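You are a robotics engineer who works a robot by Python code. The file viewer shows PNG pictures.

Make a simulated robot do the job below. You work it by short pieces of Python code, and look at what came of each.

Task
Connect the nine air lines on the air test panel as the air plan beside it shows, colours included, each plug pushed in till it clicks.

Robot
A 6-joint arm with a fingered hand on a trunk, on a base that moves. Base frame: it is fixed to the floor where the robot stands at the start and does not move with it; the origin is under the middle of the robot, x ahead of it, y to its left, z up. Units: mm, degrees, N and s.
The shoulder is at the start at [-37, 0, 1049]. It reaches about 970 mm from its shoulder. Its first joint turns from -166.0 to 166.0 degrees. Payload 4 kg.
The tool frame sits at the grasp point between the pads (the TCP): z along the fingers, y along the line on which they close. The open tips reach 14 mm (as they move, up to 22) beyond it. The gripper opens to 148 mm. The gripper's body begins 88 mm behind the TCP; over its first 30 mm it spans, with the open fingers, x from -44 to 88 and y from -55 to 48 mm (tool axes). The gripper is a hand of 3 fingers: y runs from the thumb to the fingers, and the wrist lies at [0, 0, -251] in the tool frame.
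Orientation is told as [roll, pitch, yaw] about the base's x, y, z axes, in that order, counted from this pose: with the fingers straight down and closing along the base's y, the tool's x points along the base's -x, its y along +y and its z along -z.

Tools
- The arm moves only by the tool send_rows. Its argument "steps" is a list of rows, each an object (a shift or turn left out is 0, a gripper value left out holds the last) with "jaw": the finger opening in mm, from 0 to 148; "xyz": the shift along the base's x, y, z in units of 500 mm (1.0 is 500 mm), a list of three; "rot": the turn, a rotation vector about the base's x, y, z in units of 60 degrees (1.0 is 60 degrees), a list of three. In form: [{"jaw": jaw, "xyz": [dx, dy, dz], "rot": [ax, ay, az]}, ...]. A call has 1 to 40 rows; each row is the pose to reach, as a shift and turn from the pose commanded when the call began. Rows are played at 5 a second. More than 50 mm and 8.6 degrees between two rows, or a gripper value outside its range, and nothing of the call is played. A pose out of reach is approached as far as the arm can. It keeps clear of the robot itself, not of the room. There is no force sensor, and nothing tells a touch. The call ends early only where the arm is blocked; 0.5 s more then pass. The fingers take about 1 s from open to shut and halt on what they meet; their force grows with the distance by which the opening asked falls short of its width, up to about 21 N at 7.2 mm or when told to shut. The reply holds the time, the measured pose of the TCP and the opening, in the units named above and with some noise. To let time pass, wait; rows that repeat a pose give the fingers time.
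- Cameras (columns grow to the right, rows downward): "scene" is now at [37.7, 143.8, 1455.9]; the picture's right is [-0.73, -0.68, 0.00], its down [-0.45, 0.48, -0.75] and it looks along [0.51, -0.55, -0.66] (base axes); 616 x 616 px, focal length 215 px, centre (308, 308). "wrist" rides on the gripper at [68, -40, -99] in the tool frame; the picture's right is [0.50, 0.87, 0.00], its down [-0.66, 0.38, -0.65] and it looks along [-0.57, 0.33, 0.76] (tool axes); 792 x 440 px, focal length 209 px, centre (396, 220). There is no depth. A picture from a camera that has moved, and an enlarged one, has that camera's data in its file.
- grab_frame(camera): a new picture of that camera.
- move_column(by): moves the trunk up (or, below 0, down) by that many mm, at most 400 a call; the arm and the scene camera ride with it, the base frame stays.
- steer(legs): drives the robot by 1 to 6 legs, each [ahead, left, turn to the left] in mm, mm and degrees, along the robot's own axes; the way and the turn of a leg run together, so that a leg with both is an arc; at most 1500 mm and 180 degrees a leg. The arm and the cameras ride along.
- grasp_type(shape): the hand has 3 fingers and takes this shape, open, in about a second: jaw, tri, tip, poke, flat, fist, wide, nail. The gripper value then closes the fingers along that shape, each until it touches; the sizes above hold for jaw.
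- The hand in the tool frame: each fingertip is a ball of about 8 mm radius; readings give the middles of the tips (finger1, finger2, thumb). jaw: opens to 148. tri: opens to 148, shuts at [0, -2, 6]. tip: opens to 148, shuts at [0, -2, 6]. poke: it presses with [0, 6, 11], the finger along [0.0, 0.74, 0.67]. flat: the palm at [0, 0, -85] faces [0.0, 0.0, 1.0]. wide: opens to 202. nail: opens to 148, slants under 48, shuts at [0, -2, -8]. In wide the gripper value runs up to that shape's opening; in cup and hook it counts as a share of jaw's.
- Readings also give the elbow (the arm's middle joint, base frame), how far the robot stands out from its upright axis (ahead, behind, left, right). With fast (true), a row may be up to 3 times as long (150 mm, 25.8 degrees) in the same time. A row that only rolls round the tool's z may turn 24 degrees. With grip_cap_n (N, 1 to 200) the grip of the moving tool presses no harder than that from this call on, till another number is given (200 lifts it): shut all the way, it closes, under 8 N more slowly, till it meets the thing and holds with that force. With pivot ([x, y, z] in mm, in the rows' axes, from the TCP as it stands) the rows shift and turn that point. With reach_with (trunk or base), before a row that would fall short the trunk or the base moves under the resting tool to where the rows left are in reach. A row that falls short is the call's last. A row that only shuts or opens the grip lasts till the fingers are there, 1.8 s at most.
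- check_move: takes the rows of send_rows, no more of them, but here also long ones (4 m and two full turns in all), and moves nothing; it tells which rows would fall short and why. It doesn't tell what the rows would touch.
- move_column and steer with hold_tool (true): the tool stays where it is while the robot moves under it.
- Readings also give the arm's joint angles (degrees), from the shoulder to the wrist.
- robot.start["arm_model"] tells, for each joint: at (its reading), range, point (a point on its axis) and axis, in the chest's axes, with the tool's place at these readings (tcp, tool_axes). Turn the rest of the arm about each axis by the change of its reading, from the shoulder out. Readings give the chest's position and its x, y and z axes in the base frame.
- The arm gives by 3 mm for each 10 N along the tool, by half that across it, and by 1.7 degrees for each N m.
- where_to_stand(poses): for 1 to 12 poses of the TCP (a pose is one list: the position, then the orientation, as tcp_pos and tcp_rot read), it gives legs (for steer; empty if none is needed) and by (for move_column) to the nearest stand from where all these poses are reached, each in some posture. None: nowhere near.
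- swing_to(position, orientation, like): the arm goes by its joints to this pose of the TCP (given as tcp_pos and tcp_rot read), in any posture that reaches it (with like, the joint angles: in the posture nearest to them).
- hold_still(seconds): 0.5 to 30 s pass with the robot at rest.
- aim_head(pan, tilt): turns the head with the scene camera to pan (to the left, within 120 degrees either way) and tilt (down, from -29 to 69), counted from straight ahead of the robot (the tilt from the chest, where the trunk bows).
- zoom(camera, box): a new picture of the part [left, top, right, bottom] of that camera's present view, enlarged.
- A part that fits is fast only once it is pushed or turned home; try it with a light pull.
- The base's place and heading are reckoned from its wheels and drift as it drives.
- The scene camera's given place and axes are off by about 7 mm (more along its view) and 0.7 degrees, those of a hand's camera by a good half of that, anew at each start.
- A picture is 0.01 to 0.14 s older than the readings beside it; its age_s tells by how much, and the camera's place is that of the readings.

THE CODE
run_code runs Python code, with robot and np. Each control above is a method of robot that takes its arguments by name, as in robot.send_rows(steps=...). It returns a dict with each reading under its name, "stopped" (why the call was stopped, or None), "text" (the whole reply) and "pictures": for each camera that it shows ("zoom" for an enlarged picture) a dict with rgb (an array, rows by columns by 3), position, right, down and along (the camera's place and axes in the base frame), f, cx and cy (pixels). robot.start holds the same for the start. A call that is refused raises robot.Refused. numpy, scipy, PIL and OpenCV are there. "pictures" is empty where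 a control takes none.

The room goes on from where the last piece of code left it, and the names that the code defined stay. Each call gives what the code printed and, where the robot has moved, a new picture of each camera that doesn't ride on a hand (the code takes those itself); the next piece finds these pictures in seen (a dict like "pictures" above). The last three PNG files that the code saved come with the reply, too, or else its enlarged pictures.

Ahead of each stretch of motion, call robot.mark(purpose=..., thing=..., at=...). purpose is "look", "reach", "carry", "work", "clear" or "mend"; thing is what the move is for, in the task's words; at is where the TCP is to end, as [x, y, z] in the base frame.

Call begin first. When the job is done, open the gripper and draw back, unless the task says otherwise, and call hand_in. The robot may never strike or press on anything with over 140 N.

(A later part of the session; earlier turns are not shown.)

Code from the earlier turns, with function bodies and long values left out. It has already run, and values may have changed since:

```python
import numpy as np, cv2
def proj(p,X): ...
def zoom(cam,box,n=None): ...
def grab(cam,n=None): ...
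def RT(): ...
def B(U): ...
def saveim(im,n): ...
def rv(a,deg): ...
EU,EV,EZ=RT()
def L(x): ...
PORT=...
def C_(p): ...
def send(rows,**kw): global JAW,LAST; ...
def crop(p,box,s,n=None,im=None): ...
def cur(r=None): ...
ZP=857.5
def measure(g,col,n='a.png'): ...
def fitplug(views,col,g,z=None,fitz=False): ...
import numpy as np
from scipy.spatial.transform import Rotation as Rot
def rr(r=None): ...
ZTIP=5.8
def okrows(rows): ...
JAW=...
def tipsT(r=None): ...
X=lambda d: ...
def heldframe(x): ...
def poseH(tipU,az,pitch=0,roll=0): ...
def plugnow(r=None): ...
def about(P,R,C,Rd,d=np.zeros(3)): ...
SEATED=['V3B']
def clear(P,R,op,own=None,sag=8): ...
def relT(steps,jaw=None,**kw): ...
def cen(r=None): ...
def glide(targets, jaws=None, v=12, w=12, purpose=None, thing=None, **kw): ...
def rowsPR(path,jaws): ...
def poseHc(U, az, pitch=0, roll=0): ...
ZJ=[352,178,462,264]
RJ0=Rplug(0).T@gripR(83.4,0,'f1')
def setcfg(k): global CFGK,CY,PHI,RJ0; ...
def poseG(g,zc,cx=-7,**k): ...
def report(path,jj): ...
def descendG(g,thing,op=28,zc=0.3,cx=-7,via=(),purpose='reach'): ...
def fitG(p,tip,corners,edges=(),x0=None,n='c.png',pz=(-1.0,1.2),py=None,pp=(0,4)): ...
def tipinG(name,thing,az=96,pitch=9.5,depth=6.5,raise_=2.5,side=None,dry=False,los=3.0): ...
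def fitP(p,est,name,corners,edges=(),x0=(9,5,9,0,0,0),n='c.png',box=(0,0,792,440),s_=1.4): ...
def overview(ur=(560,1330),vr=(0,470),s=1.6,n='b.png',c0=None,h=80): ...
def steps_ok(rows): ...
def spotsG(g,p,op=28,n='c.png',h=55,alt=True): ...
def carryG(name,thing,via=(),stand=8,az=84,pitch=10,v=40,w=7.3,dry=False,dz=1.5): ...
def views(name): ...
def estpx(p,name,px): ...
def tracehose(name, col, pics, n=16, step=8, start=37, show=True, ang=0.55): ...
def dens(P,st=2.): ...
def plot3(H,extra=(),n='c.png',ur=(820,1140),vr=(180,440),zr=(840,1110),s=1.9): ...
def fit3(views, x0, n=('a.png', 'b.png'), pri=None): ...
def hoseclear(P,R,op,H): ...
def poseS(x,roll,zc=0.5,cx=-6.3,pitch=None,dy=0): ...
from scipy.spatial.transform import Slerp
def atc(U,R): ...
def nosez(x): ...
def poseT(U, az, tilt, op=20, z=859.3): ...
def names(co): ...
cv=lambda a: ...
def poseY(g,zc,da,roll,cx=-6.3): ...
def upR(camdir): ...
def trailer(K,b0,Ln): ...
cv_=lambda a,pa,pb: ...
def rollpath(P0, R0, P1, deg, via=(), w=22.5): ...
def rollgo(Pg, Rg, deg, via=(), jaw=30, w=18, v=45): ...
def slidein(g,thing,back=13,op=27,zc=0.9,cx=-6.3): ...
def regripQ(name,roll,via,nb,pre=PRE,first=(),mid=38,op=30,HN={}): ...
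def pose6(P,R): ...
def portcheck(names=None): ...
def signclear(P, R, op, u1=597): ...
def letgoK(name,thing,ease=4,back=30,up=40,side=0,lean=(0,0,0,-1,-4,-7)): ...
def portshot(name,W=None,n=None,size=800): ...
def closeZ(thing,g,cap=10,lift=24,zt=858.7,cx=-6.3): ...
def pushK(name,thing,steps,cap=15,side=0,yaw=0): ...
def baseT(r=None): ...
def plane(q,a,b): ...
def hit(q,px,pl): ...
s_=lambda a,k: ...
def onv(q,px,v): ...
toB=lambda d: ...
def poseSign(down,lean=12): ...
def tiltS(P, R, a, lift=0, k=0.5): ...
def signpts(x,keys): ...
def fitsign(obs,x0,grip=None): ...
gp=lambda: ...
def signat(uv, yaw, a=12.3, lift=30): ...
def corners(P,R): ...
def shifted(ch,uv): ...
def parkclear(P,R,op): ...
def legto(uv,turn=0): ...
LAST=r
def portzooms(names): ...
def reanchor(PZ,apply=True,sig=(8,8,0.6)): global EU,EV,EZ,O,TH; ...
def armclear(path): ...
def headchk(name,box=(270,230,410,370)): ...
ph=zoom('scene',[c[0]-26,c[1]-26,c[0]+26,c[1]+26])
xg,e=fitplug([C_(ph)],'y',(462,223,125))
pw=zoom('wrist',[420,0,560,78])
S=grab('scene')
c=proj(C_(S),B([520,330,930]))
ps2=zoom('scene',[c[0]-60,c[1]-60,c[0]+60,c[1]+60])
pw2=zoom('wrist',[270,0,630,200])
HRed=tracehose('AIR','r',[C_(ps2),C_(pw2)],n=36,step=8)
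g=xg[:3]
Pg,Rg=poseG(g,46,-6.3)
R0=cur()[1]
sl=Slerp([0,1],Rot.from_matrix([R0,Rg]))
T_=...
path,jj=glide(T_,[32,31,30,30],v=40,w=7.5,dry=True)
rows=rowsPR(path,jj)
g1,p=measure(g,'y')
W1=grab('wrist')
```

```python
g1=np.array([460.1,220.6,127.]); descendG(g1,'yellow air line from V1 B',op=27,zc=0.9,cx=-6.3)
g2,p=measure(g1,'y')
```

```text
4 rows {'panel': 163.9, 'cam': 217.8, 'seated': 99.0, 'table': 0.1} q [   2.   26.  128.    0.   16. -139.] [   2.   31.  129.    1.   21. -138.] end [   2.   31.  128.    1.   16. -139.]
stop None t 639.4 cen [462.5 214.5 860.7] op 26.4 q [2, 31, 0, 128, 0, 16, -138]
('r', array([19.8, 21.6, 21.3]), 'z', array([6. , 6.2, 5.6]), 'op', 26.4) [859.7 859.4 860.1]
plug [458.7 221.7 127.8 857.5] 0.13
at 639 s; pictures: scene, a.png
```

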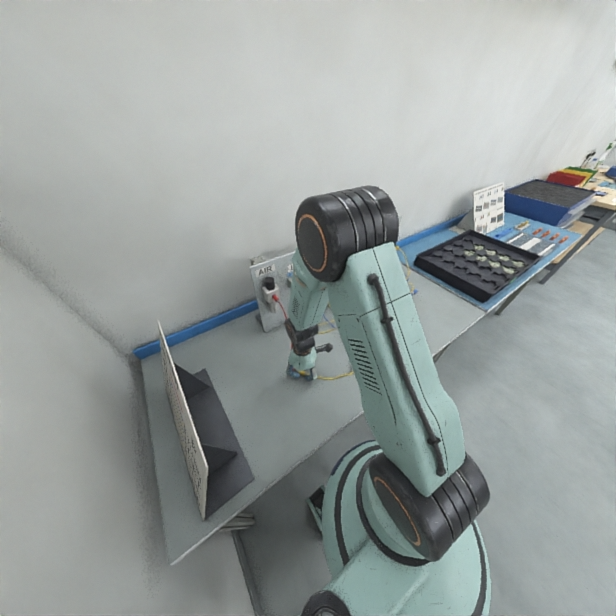

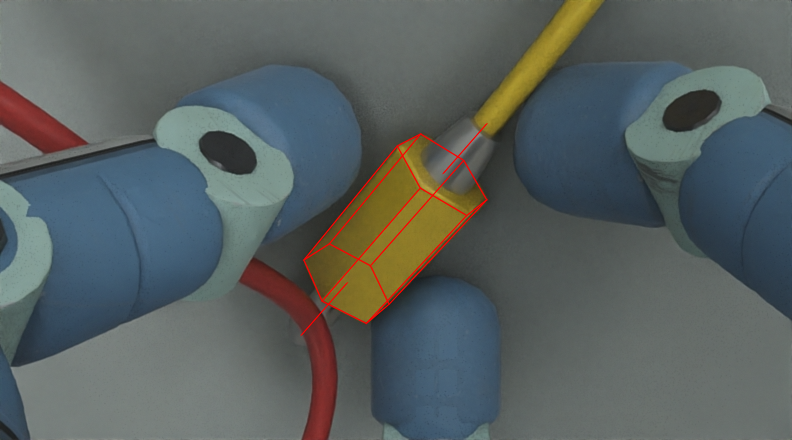

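```python
def closeW(thing,g,off=(0,0),cap=10,lift=24,zt=858.6,cx=-6.3):
    P,R=poseG(g,0.9,cx); d=P-cur()[0]; d[2]=zt-tipsT()[:,2].mean(); d[:2]*=np.linalg.norm(d[:2])>0.9
    if abs(d[2])<0.45: d[2]=0
    print('shift',(RT()@d).round(1))
    send(([dict(jaw=JAW,xyz=X(d))] if np.linalg.norm(d)>0.3 else [])+[dict(jaw=3,xyz=X(d))]*2,grip_cap_n=cap); print(rr(),tipsT()[:,2].round(1))
    robot.mark(purpose='carry',thing=thing,at=L(cur()[0]+EZ*lift+EU*off[0]+EV*off[1]))
    relT([(off[0]*a,off[1]*a,z) for a,z in ((0,1),(0,2.3),(0.08,4.5),(0.4,8),(0.8,16),(1,lift))],3); print(rr(),[np.round(RJ0@(np.array(t)-[0,0,ZTIP]),1) for t in LAST['fingertips']])
    p2=zoom('wrist',ZJ); crop(p2,(280,0,620,320) if CFGK=='D' else (120,0,460,320),3,'a.png'); return p2
p2=closeW('yellow air line from V1 B',g2,off=(18,-22))
W1=grab('wrist'); saveim(cv2.resize(W1['rgb'],None,fx=1.6,fy=1.6,interpolation=cv2.INTER_CUBIC),'b.png')
```

```text
shift [-2.1  0.1 -1.2]
stop None t 640.5 cen [460.4 214.9 859.2] op 16.4 q [2, 31, 0, 128, -1, 16, -137]
('r', array([14.3, 14.1, 17.7]), 'z', array([4.9, 5.2, 5.7]), 'op', 16.4) [859.3 859.  858.5]
stop None t 642.1 cen [477.  191.5 882.3] op 13.3 q [5, 26, 0, 132, 1, 16, -142]
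('r', array([10.1, 11.1, 14. ]), 'z', array([3.9, 4.3, 4.9]), 'op', 13.3) [array([-8. ,  6.2,  1.9]), array([7.5, 8.1, 1.5]), array([  2. , -13.9,   0.9])]
at 642 s; pictures: scene, a.png, b.png
```

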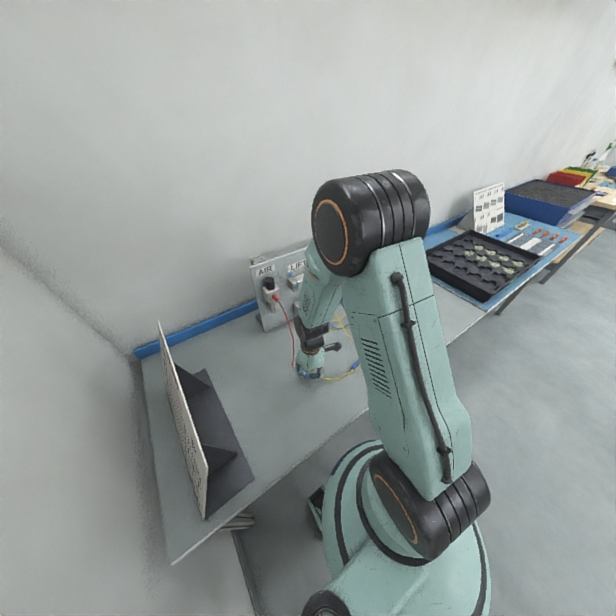

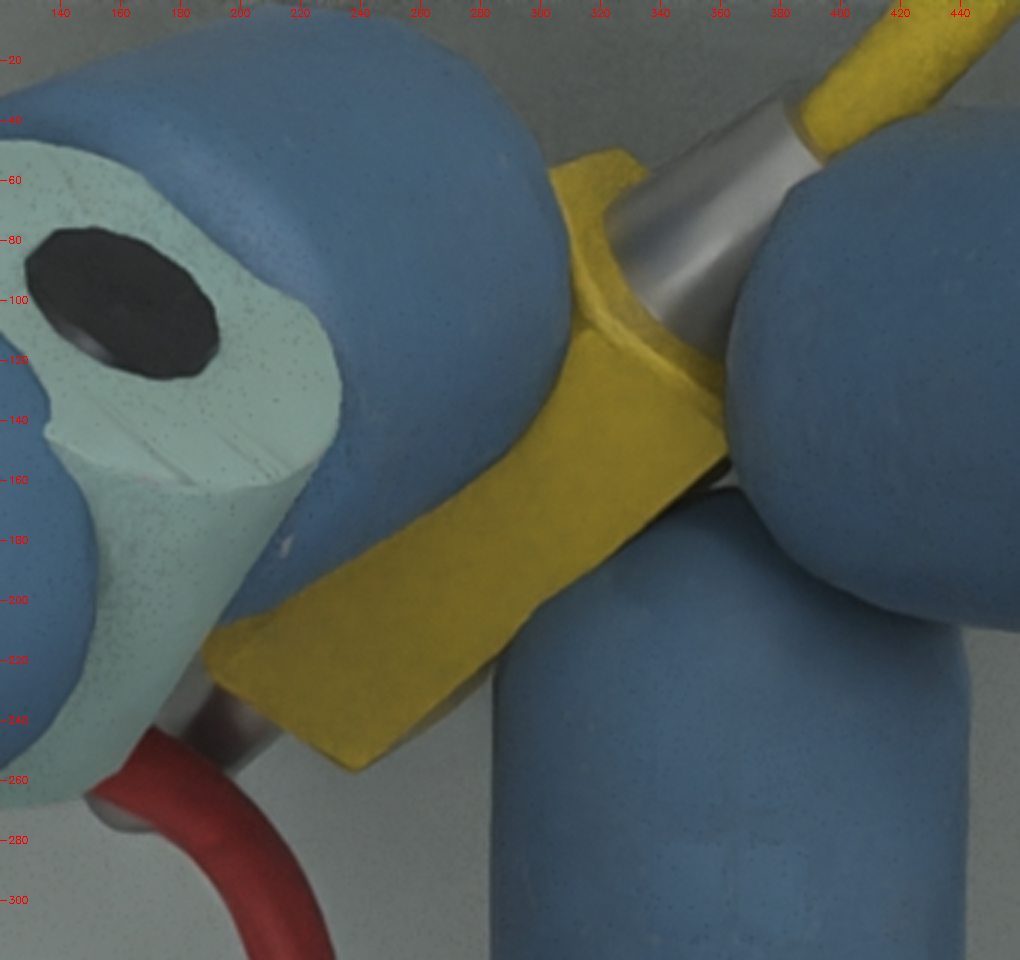

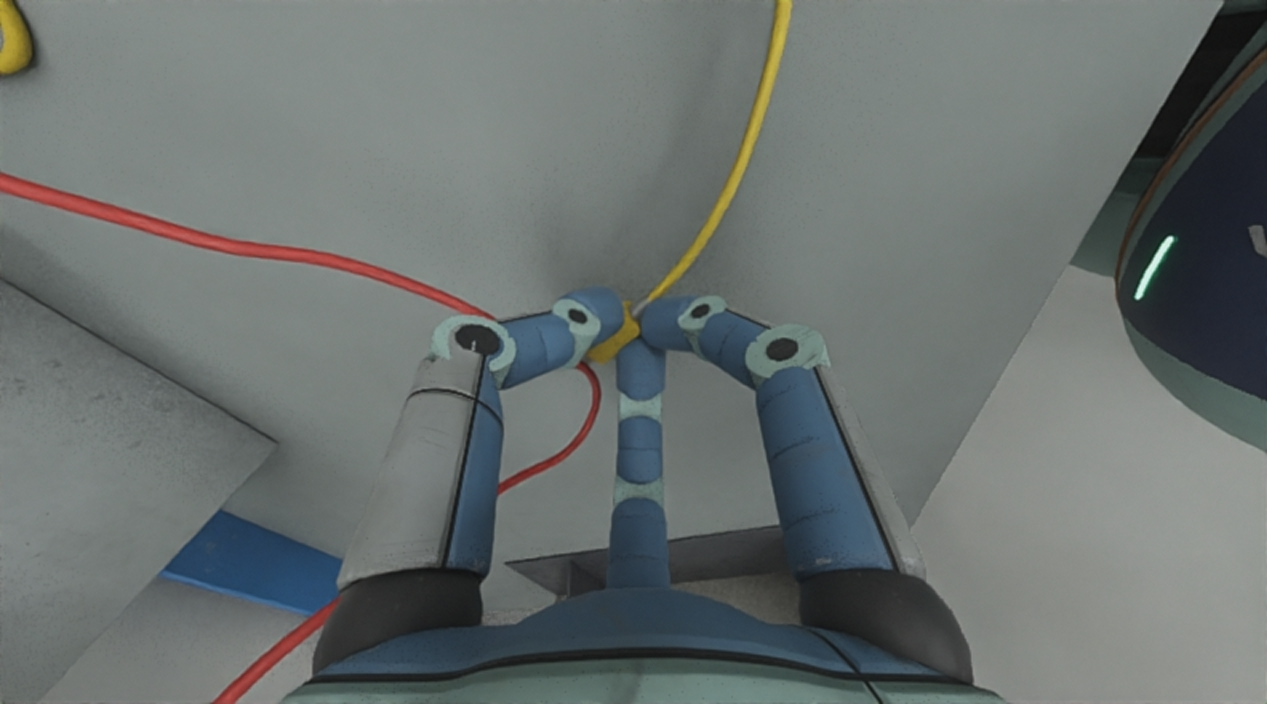

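```python
x=fitG(p2,(156,271),[(189,222),(239,258),(318,108),(364,151),(327,49)],pz=(-3,1.2),py=(-3.7,1.5),pp=(0,4)); HT,HR=heldframe(x); print(plugnow())
via=[poseHc((500,176,890),124,-6),poseHc((550,166,925),118,-4)]
path,jj=glide(via,v=26,w=7,dry=True); report(path,8); rows=rowsPR(path,JAW); assert okrows(rows) and steps_ok(rows)
robot.mark(purpose='carry',thing='yellow air line from V1 B',at=L(poseH(PORT['TB']+[0,-8,0],90,1)[0])); send(rows); print(rr())
W1=grab('wrist'); saveim(cv2.resize(W1['rgb'],None,fx=1.6,fy=1.6,interpolation=cv2.INTER_CUBIC),'b.png')
```

```text
in hand [ 9.  -3.6 -3.6 -6.2 -0.1  4.6] tip [36.9 -6.6 -3.6] cost 32.1
(array([460.3, 225. , 877.9]), np.float64(120.5), np.float64(-0.0))
6 rows {'panel': 197.0, 'cam': 244.8, 'seated': 99.0, 'table': 25.8} q [   5.   19.  132.   -9.   19. -146.] [  16.   26.  133.   -3.   26. -137.] end [  16.   19.  133.   -3.   26. -146.]
stop None t 644.0 cen [552.2 157.4 930.5] op 13.5 q [16, 19, 0, 133, -3, 26, -146]
('r', array([ 9.2, 11.1, 13.6]), 'z', array([3.5, 4.3, 5.7]), 'op', 13.5)
at 644 s; pictures: scene, c.png, b.png
```

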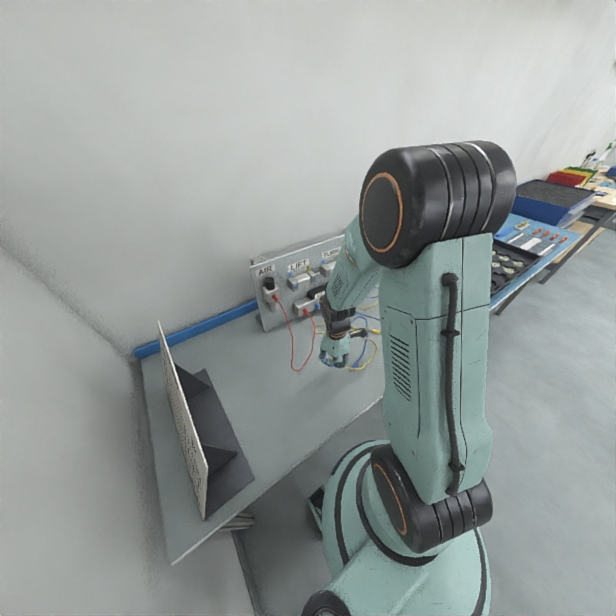

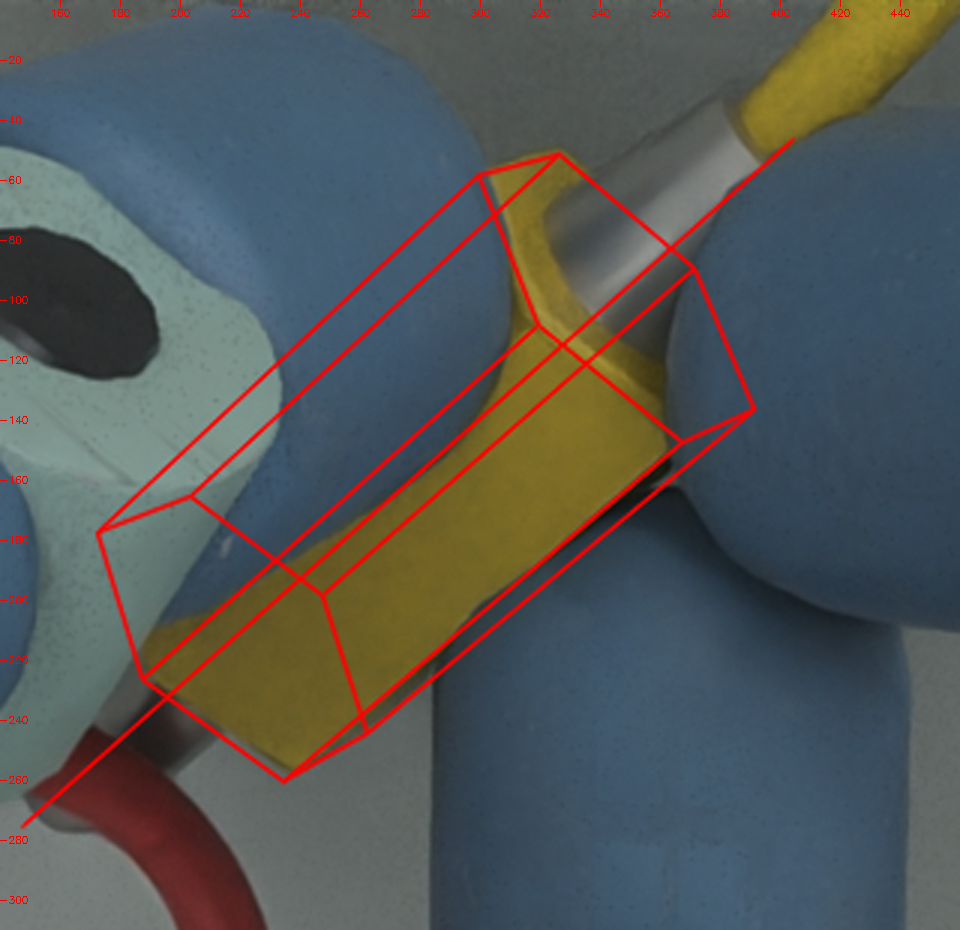

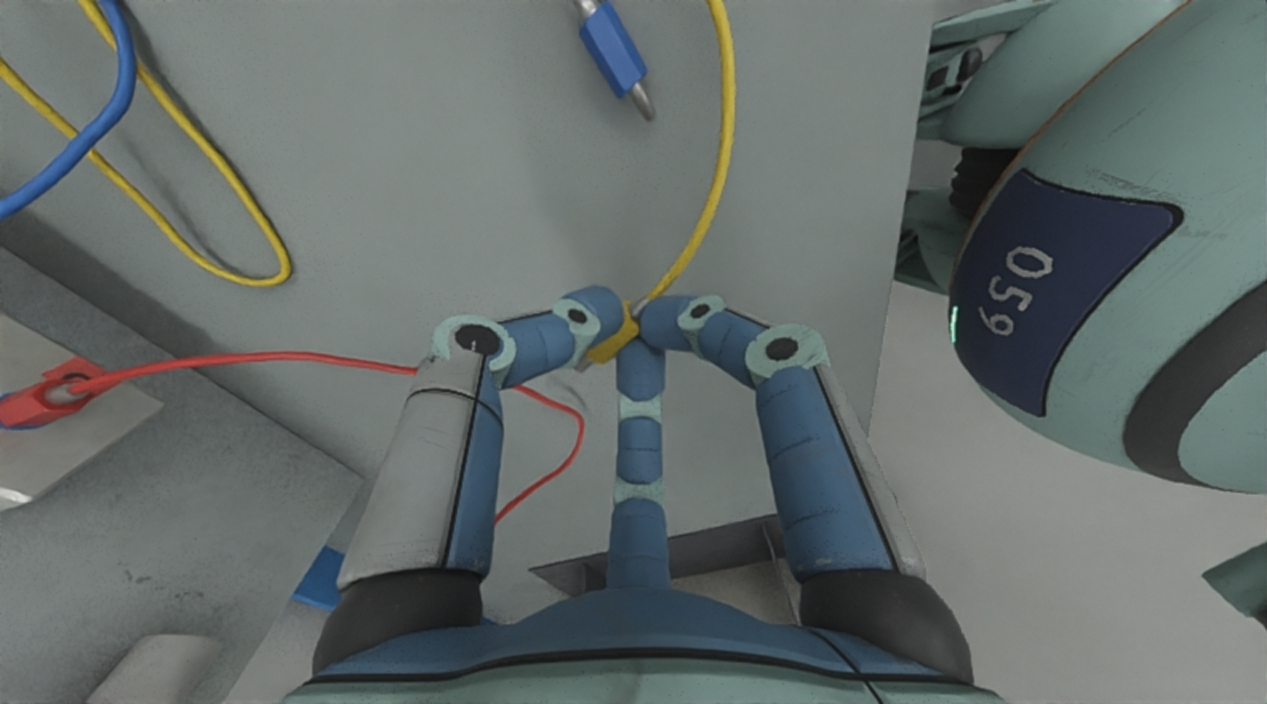

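```python
via=[poseHc((630,185,1000),108,6),poseHc((735,265,1058),97,10)]
p3=carryG('TB','yellow air line from V1 B',via=via,az=90,pitch=1,v=38,w=7.3)
```

```text
12 rows {'panel': 14.1, 'cam': 121.5, 'seated': 35.0, 'table': 86.1} q [  20.   11.   56.    1.   27. -166.] [  38.   44.  133.   15.   75. -138.] end [  33.   44.   56.    4.   75. -138.]
tip v max 414.0
stop None t 647.5 cen [ 798.   374.9 1071.8] op 14.1 q [33, 45, 0, 55, 3, 75, -139]
('r', array([ 9.2, 11.1, 14.3]), 'z', array([3.5, 4.3, 4.3]), 'op', 14.1)
TB [-0.3  0.   1.7] 0.67 0.67
TA [ 0.7 -0.   1.7] 0.84 0.68
LB [ 1.4 -0.   1.8] 0.8 0.53
LA [-2.8  0.  -2.8] 0.09 0.2
fix (table axes) [ 0.5 -0.7 -0.6] [-0.  0.  0.] cost 0.2
(array([ 800.1,  412.5, 1067. ]), np.float64(90.5), np.float64(0.8))
at 648 s; pictures: scene, a.png, b.png
```

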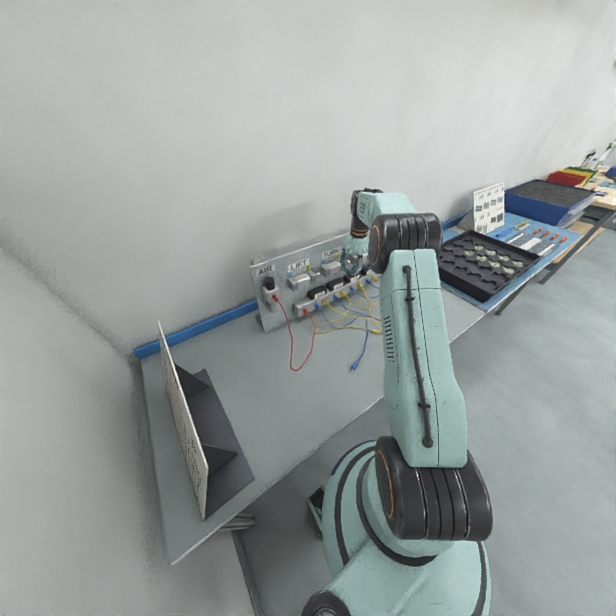

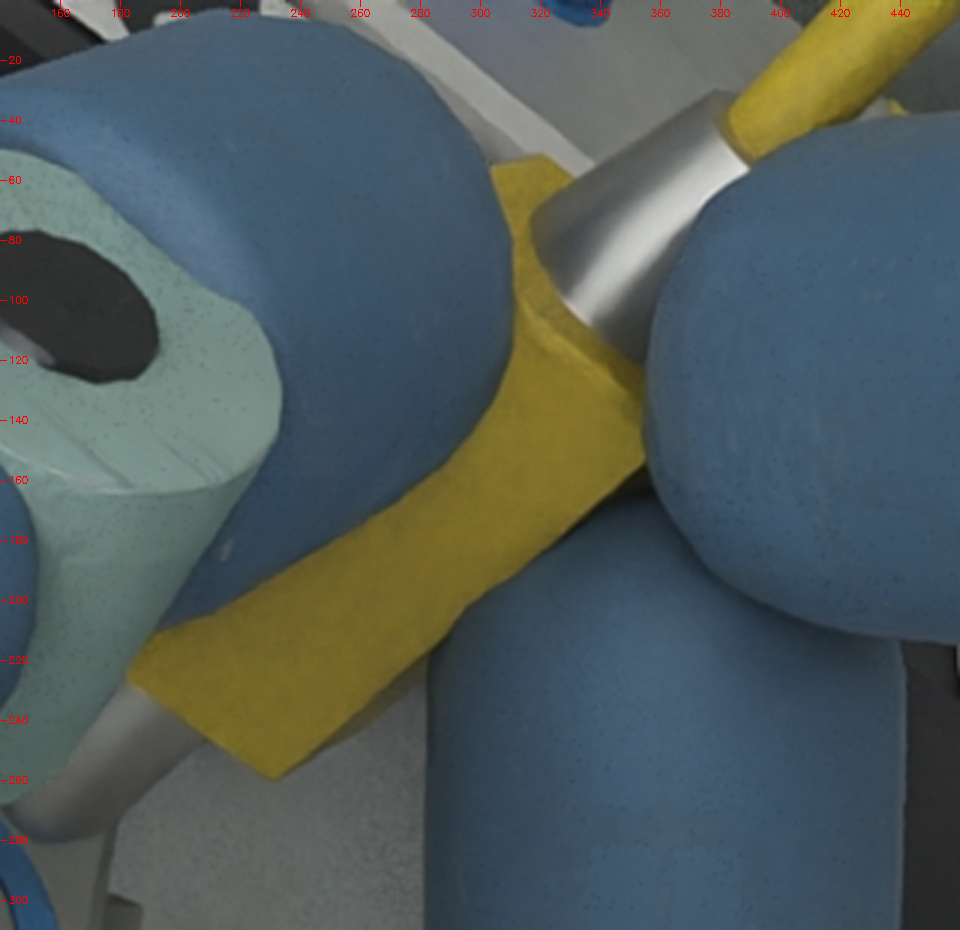

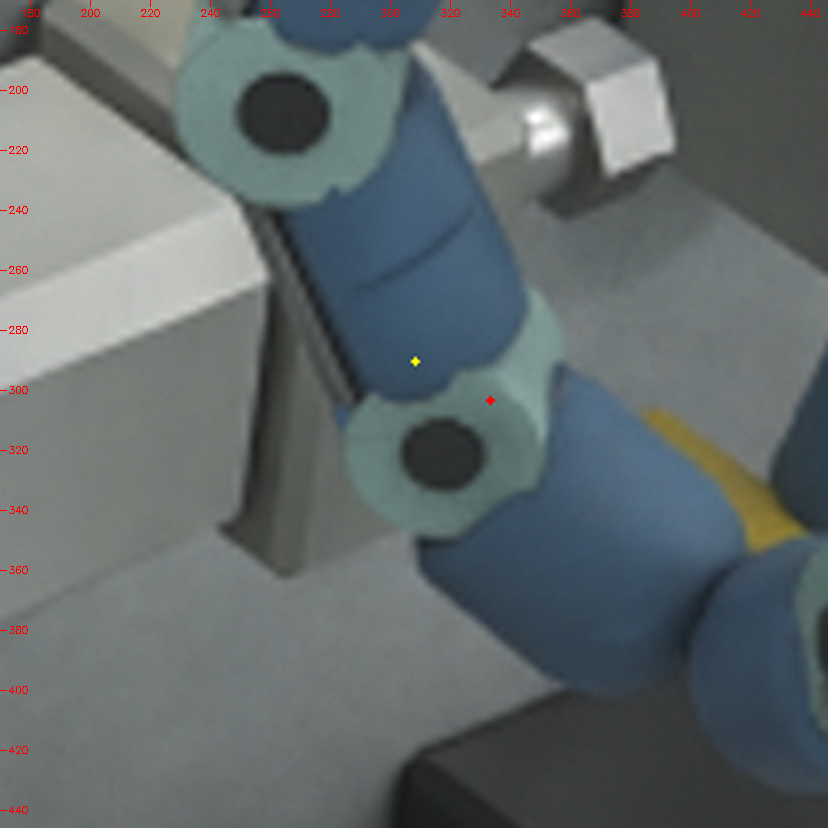

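```python
x=fitG(p3,(148,274),[(182,226),(231,260),(312,110),(321,51),(357,154)],pz=(-4.3,0.5),py=(-3.7,1.5),pp=(0,4)); HT,HR=heldframe(x); print(plugnow())
tipinG('TB','yellow air line from V1 B',az=90.5,pitch=3,depth=6.5,raise_=0.8)
pw=views('TB')
```

```text
in hand [10.3 -3.8 -4.2 -6.8  0.9  4.7] tip [38.1 -7.1 -3.8] cost 32.9
(array([ 800.5,  413.8, 1066.9]), np.float64(89.8), np.float64(1.8))
sight [-0.3  0.7 -0.7] (np.float64(5.1), np.float64(2.9), np.float64(19.4)) from [ 0.4 -8.   1.2]
stop None t 649.6 cen [ 796.5  390.4 1069.2] op 14.1 q [32, 46, 0, 53, 4, 75, -139]
('r', array([ 9.2, 10.3, 14.3]), 'z', array([3.5, 2.7, 4.3]), 'op', 14.1) (array([ 799. ,  429.2, 1065.9]), np.float64(90.1), np.float64(2.8))
at 650 s; pictures: scene, c.png, a.png, b.png
```

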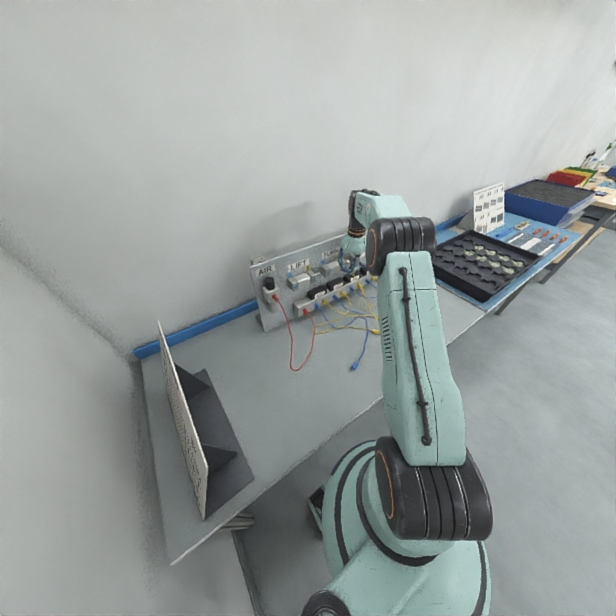

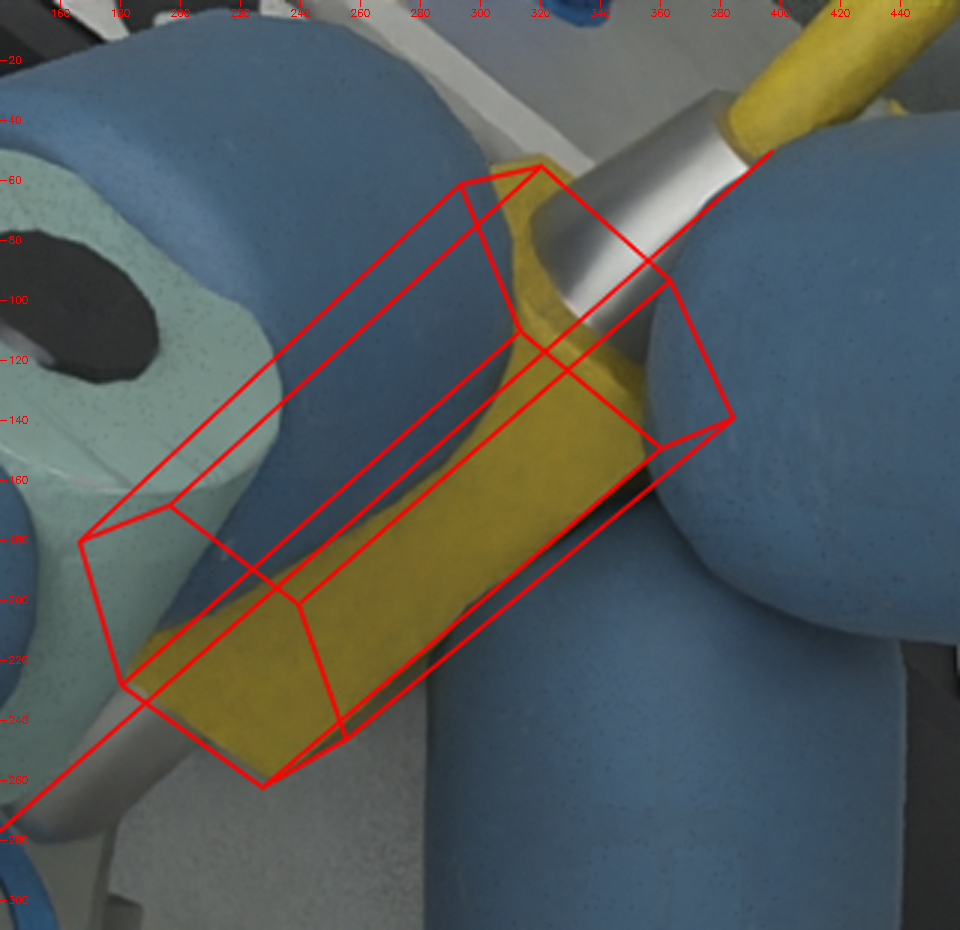

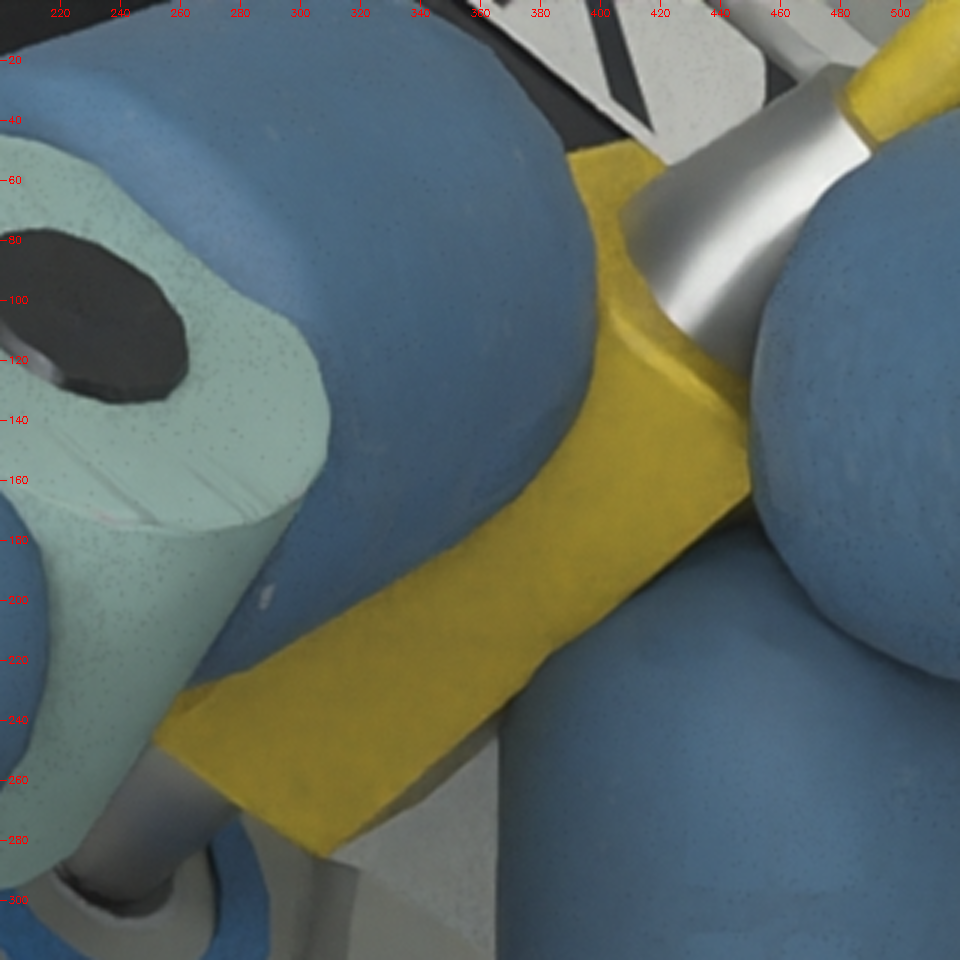

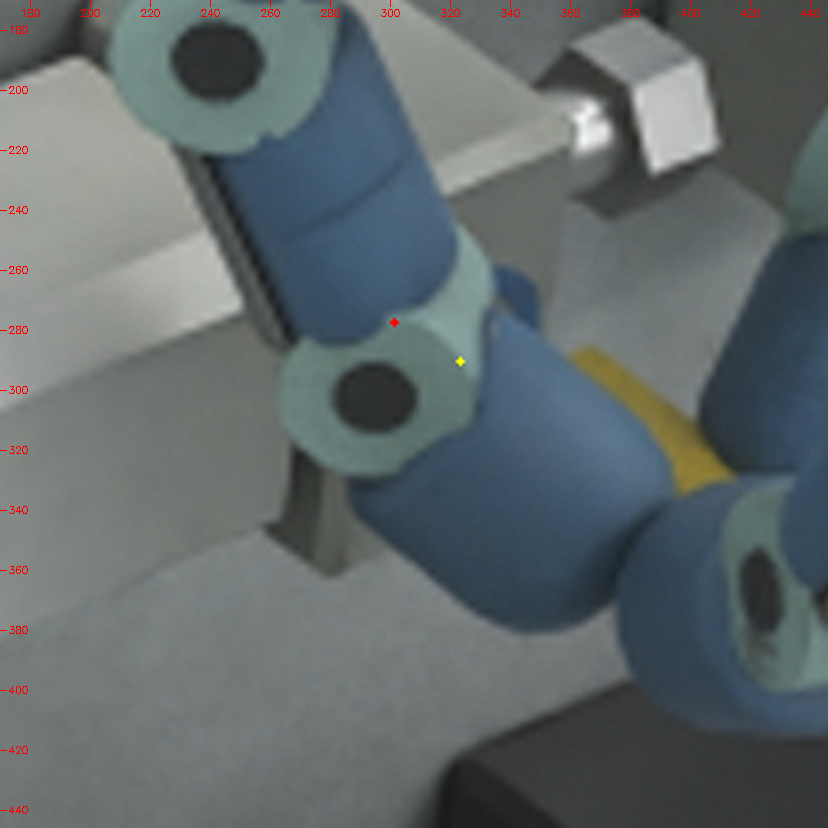

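```python
est=estpx(pw,'TB',(232,278))
xp=fitP(pw,est,'TB',[(252,247),(307,286),(399,115),(451,163),(412,47)],box=(180,0,540,340),s_=2.5,x0=(8,0,2,0,0,0))
assert xp[0]<12.5
pushK('TB','yellow plug in TURN B',[(3,2.5,0.4),(6,6,1),(8,10.5,1.6),(9,15,2),(9,18.5,2)],cap=15,side=-0.5)
pw=zoom('wrist',[335,180,445,255]); crop(pw,(200,0,520,320),3,'a.png')
```

```text
fix (table axes) [ 0.1 -0.5 -0.5] [ 0.  0. -0.] cost 0.1
gap,yaw,pitch,roll,du,dz [11.   2.1 -1.4  4.9 -0.3 -0.2] depth 4.5 cost 7.0 sd [0.4 0.5 0.8]
stop None t 651.1 cen [ 797.4  403.1 1071.2] op 12.6 q [34, 42, 0, 61, 10, 65, -142]
('r', array([10.3,  9.5, 14.3]), 'z', array([3.5, 2.7, 4.3]), 'op', 12.6) [ 0.8 12.7  2. ]
at 651 s; pictures: scene, c.png, a.png
```

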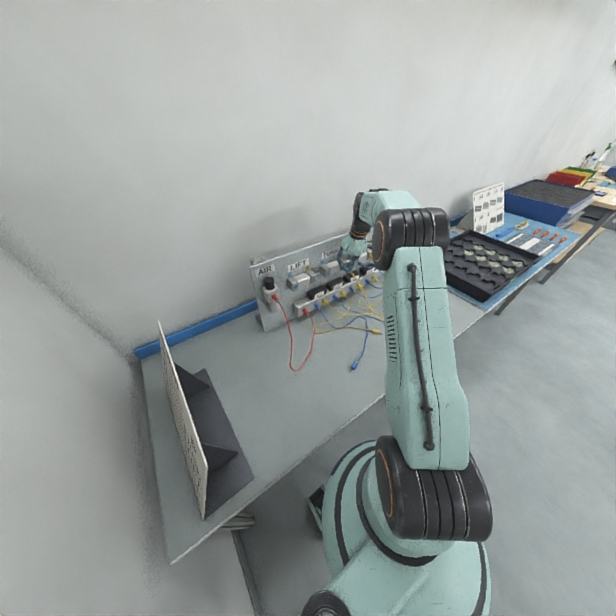

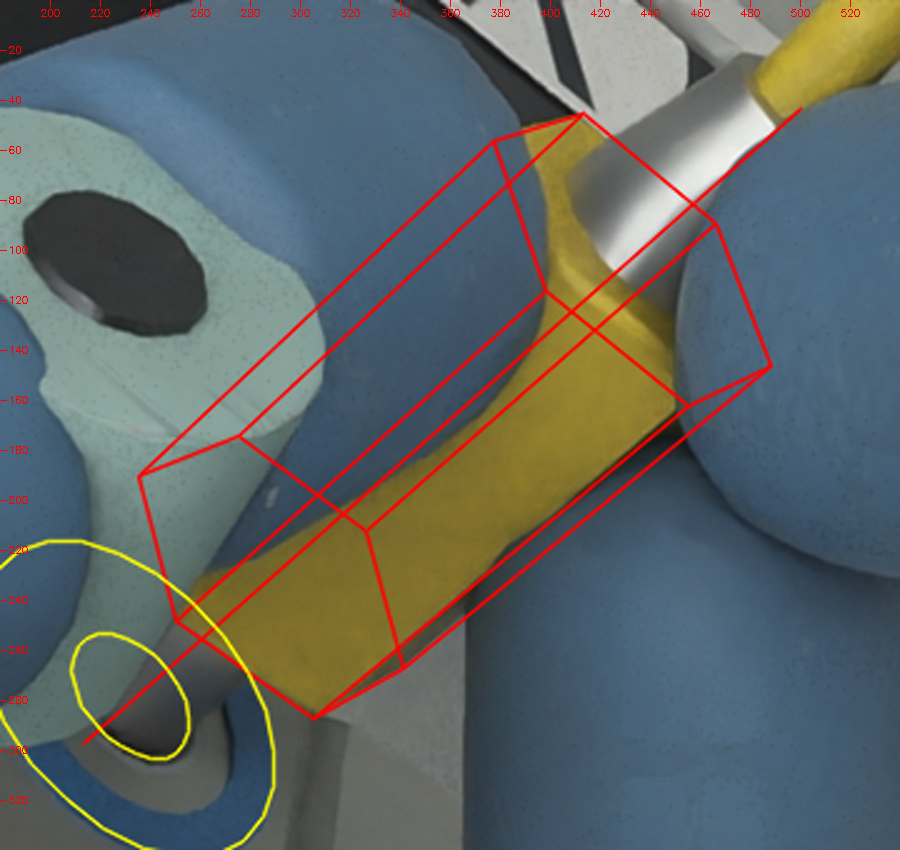

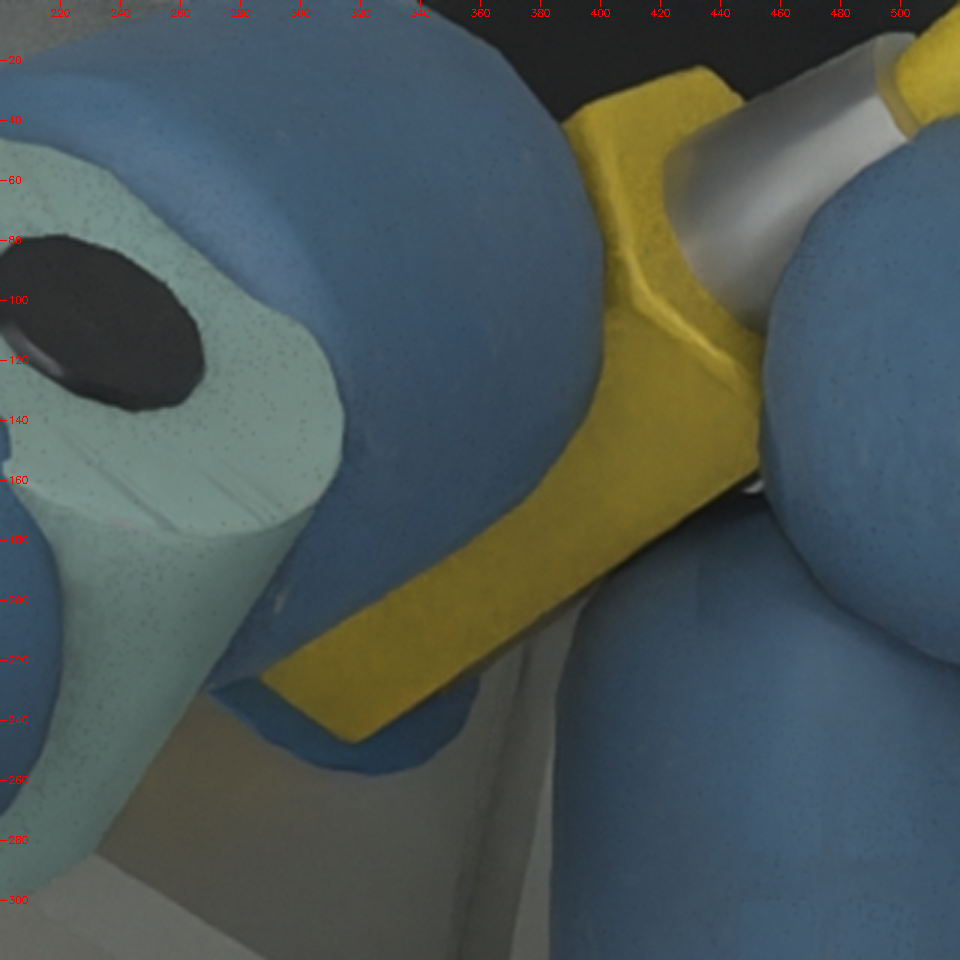

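```python
pushK('TB','yellow plug in TURN B',[(0.3,2.2,0),(0.5,4,0)],cap=15)
pw=zoom('wrist',[335,180,445,255]); crop(pw,(240,150,420,300),5,'a.png')
```

```text
stop None t 652.0 cen [ 795.6  409.4 1077. ] op 14.0 q [33, 42, 0, 60, 10, 64, -142]
('r', array([15.7,  5.3, 10.5]), 'z', array([5.7, 0.9, 3.1]), 'op', 14.0) [-1.7  6.3  5.8]
at 652 s; pictures: scene, a.png
```

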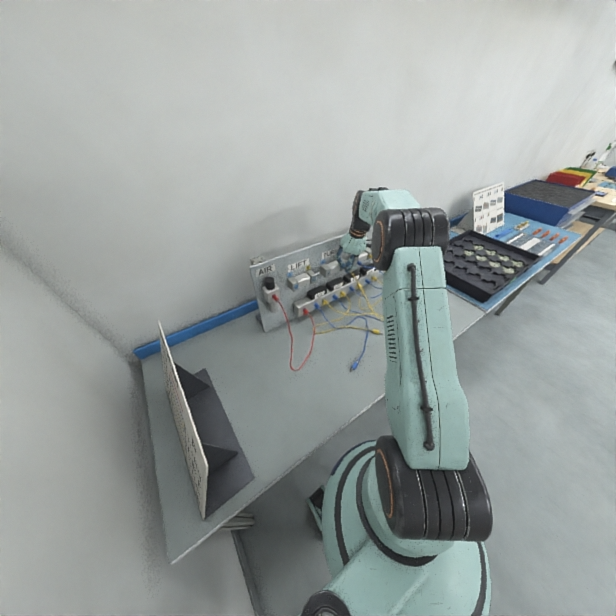

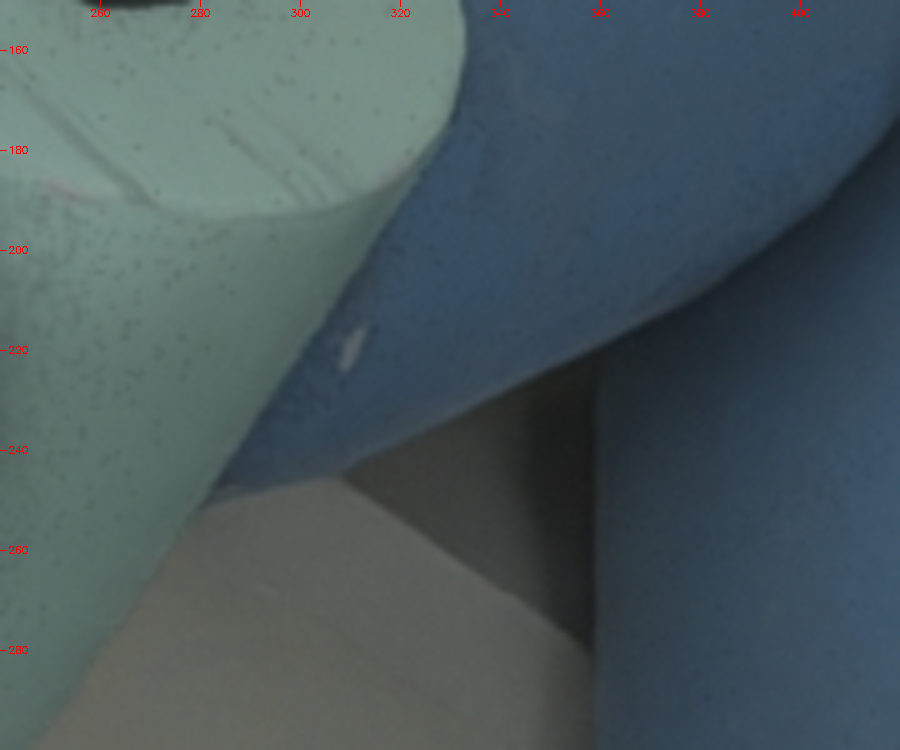

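```python
P,R=cur(); Cb=B(cen()); robot.mark(purpose='clear',thing='yellow plug in TURN B',at=L(P-EV*40+EZ*34))
path=[about(P,R,Cb,rv(EU,a),-EV*b+EZ*c) for a,b,c in ((0,1.5,0.5),(0,5,1.5),(0,10,4),(-1,17,10),(-4,30,22),(-7,42,34))]; js=[12,19,24,29,32,32]
print([clear(a,b,j)['panel'] for (a,b),j in zip(path,js)]); send(rowsPR(path,js))
W1=grab('wrist'); portshot('TB',W1,'a.png',600)
po=overview((430,1130),(40,470),1.7,'b.png',h=70)
saveim(cv2.resize(W1['rgb'],None,fx=1.6,fy=1.6,interpolation=cv2.INTER_CUBIC),'c.png')
```

```text
[np.float64(-6.8), np.float64(-5.8), np.float64(-1.8), np.float64(5.5), np.float64(21.2), np.float64(37.1)]
stop None t 654.0 cen [ 797.2  372.4 1104.5] op 32.3 q [34, 40, 0, 58, 6, 74, -141]
at 654 s; pictures: scene, a.png, b.png, c.png
```

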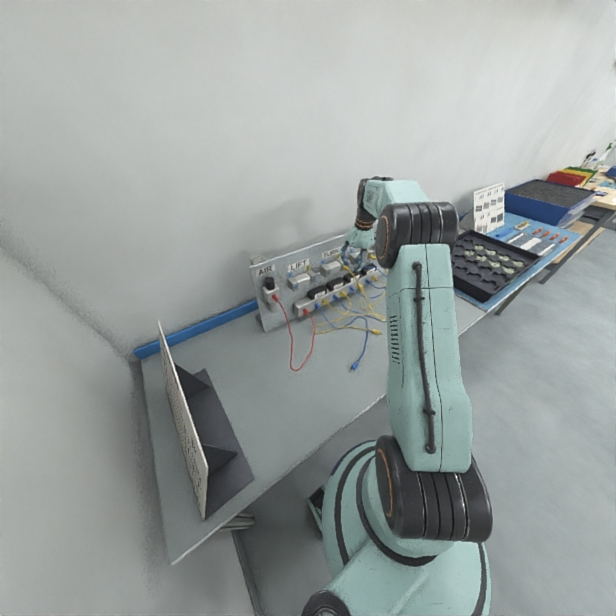

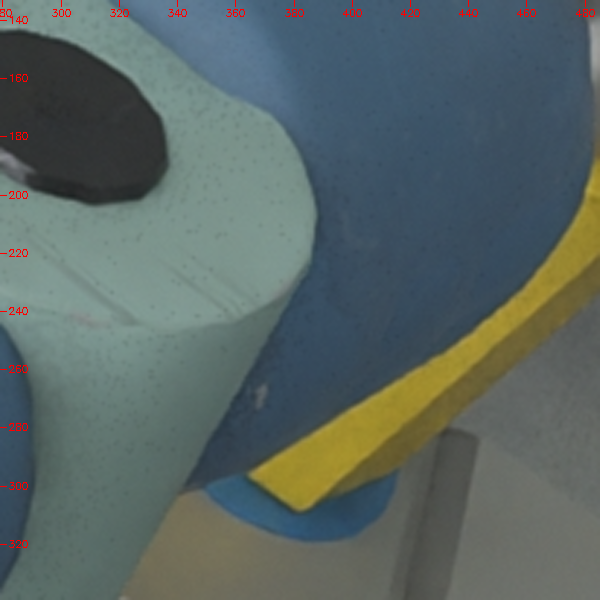

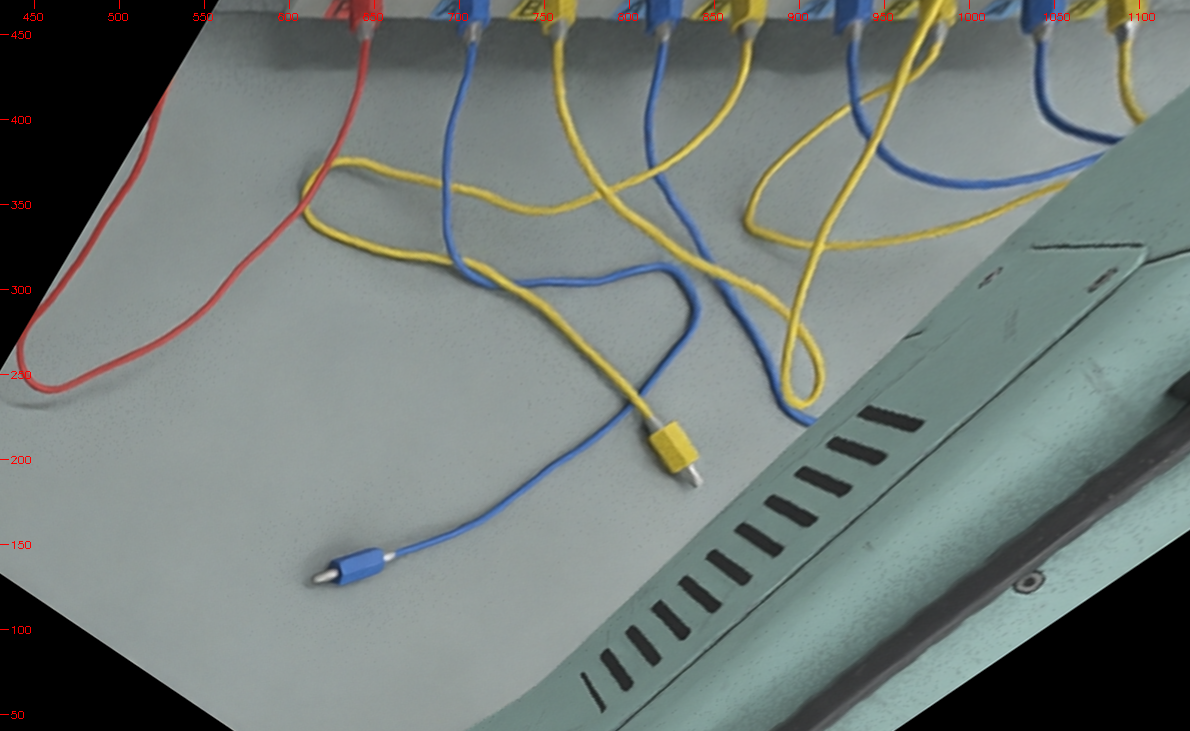

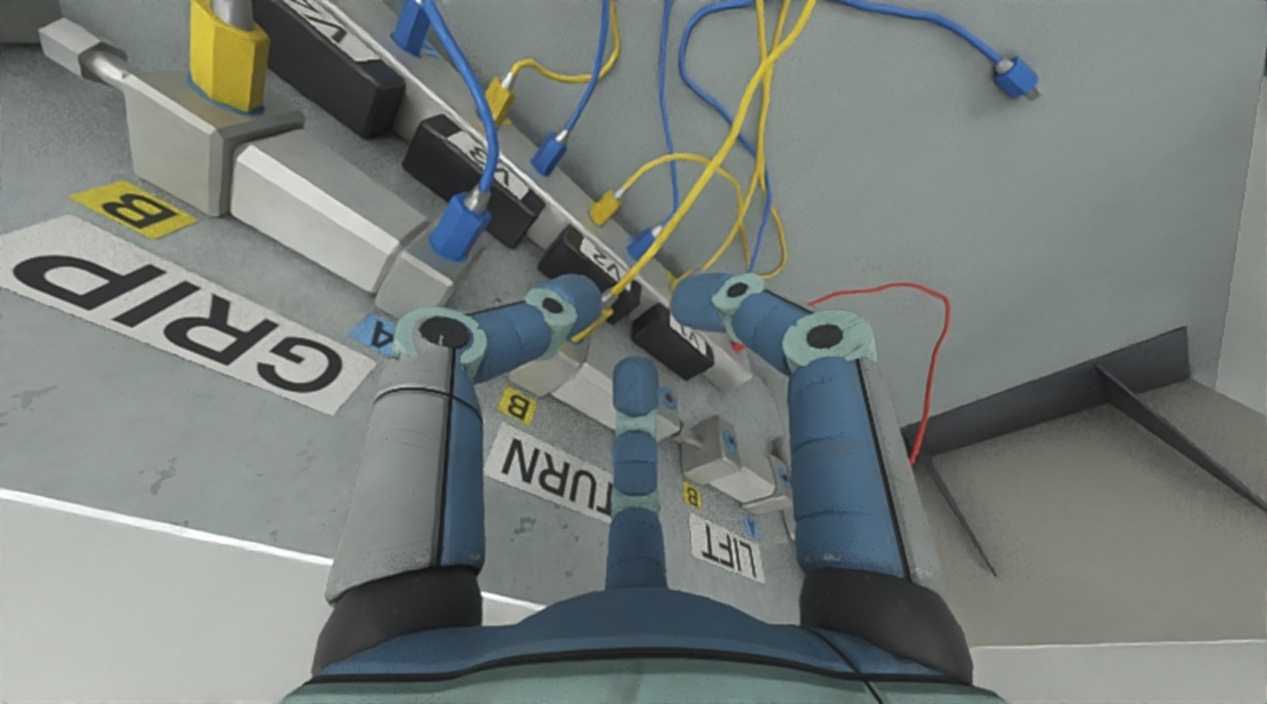

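```python
SEATED.append('TB') if isinstance(SEATED,list) else SEATED.add('TB')
S=grab('scene'); c=proj(C_(S),B([826,205,ZP])); ph=zoom('scene',[c[0]-18,c[1]-18,c[0]+18,c[1]+18]); crop(ph,(0,0,616,616),1.5,'c.png')
xg,e=fitplug([C_(ph)],'y',(826,203,-60)); print(xg,e)
c=proj(C_(S),B([800,300,930])); ps2=zoom('scene',[c[0]-45,c[1]-45,c[0]+45,c[1]+45]); pw2=zoom('wrist',[270,0,630,200])
HY1=tracehose('TB','y',[C_(ps2),C_(pw2)],n=30,step=8); print(HY1[::3].round(0))
```

```text
[821.2 204.  -54.6 857.5] 0.26
[[ 800.  385. 1066.]
 [ 799.  362. 1060.]
 [ 799.  341. 1048.]
 [ 800.  322. 1033.]
 [ 801.  305. 1017.]
 [ 805.  288. 1001.]
 [ 804.  269.  985.]
 [ 804.  252.  969.]
 [ 810.  235.  953.]
 [ 820.  223.  935.]
 [ 835.  216.  917.]]
at 654 s; pictures: c.png, a.png, b.png
```

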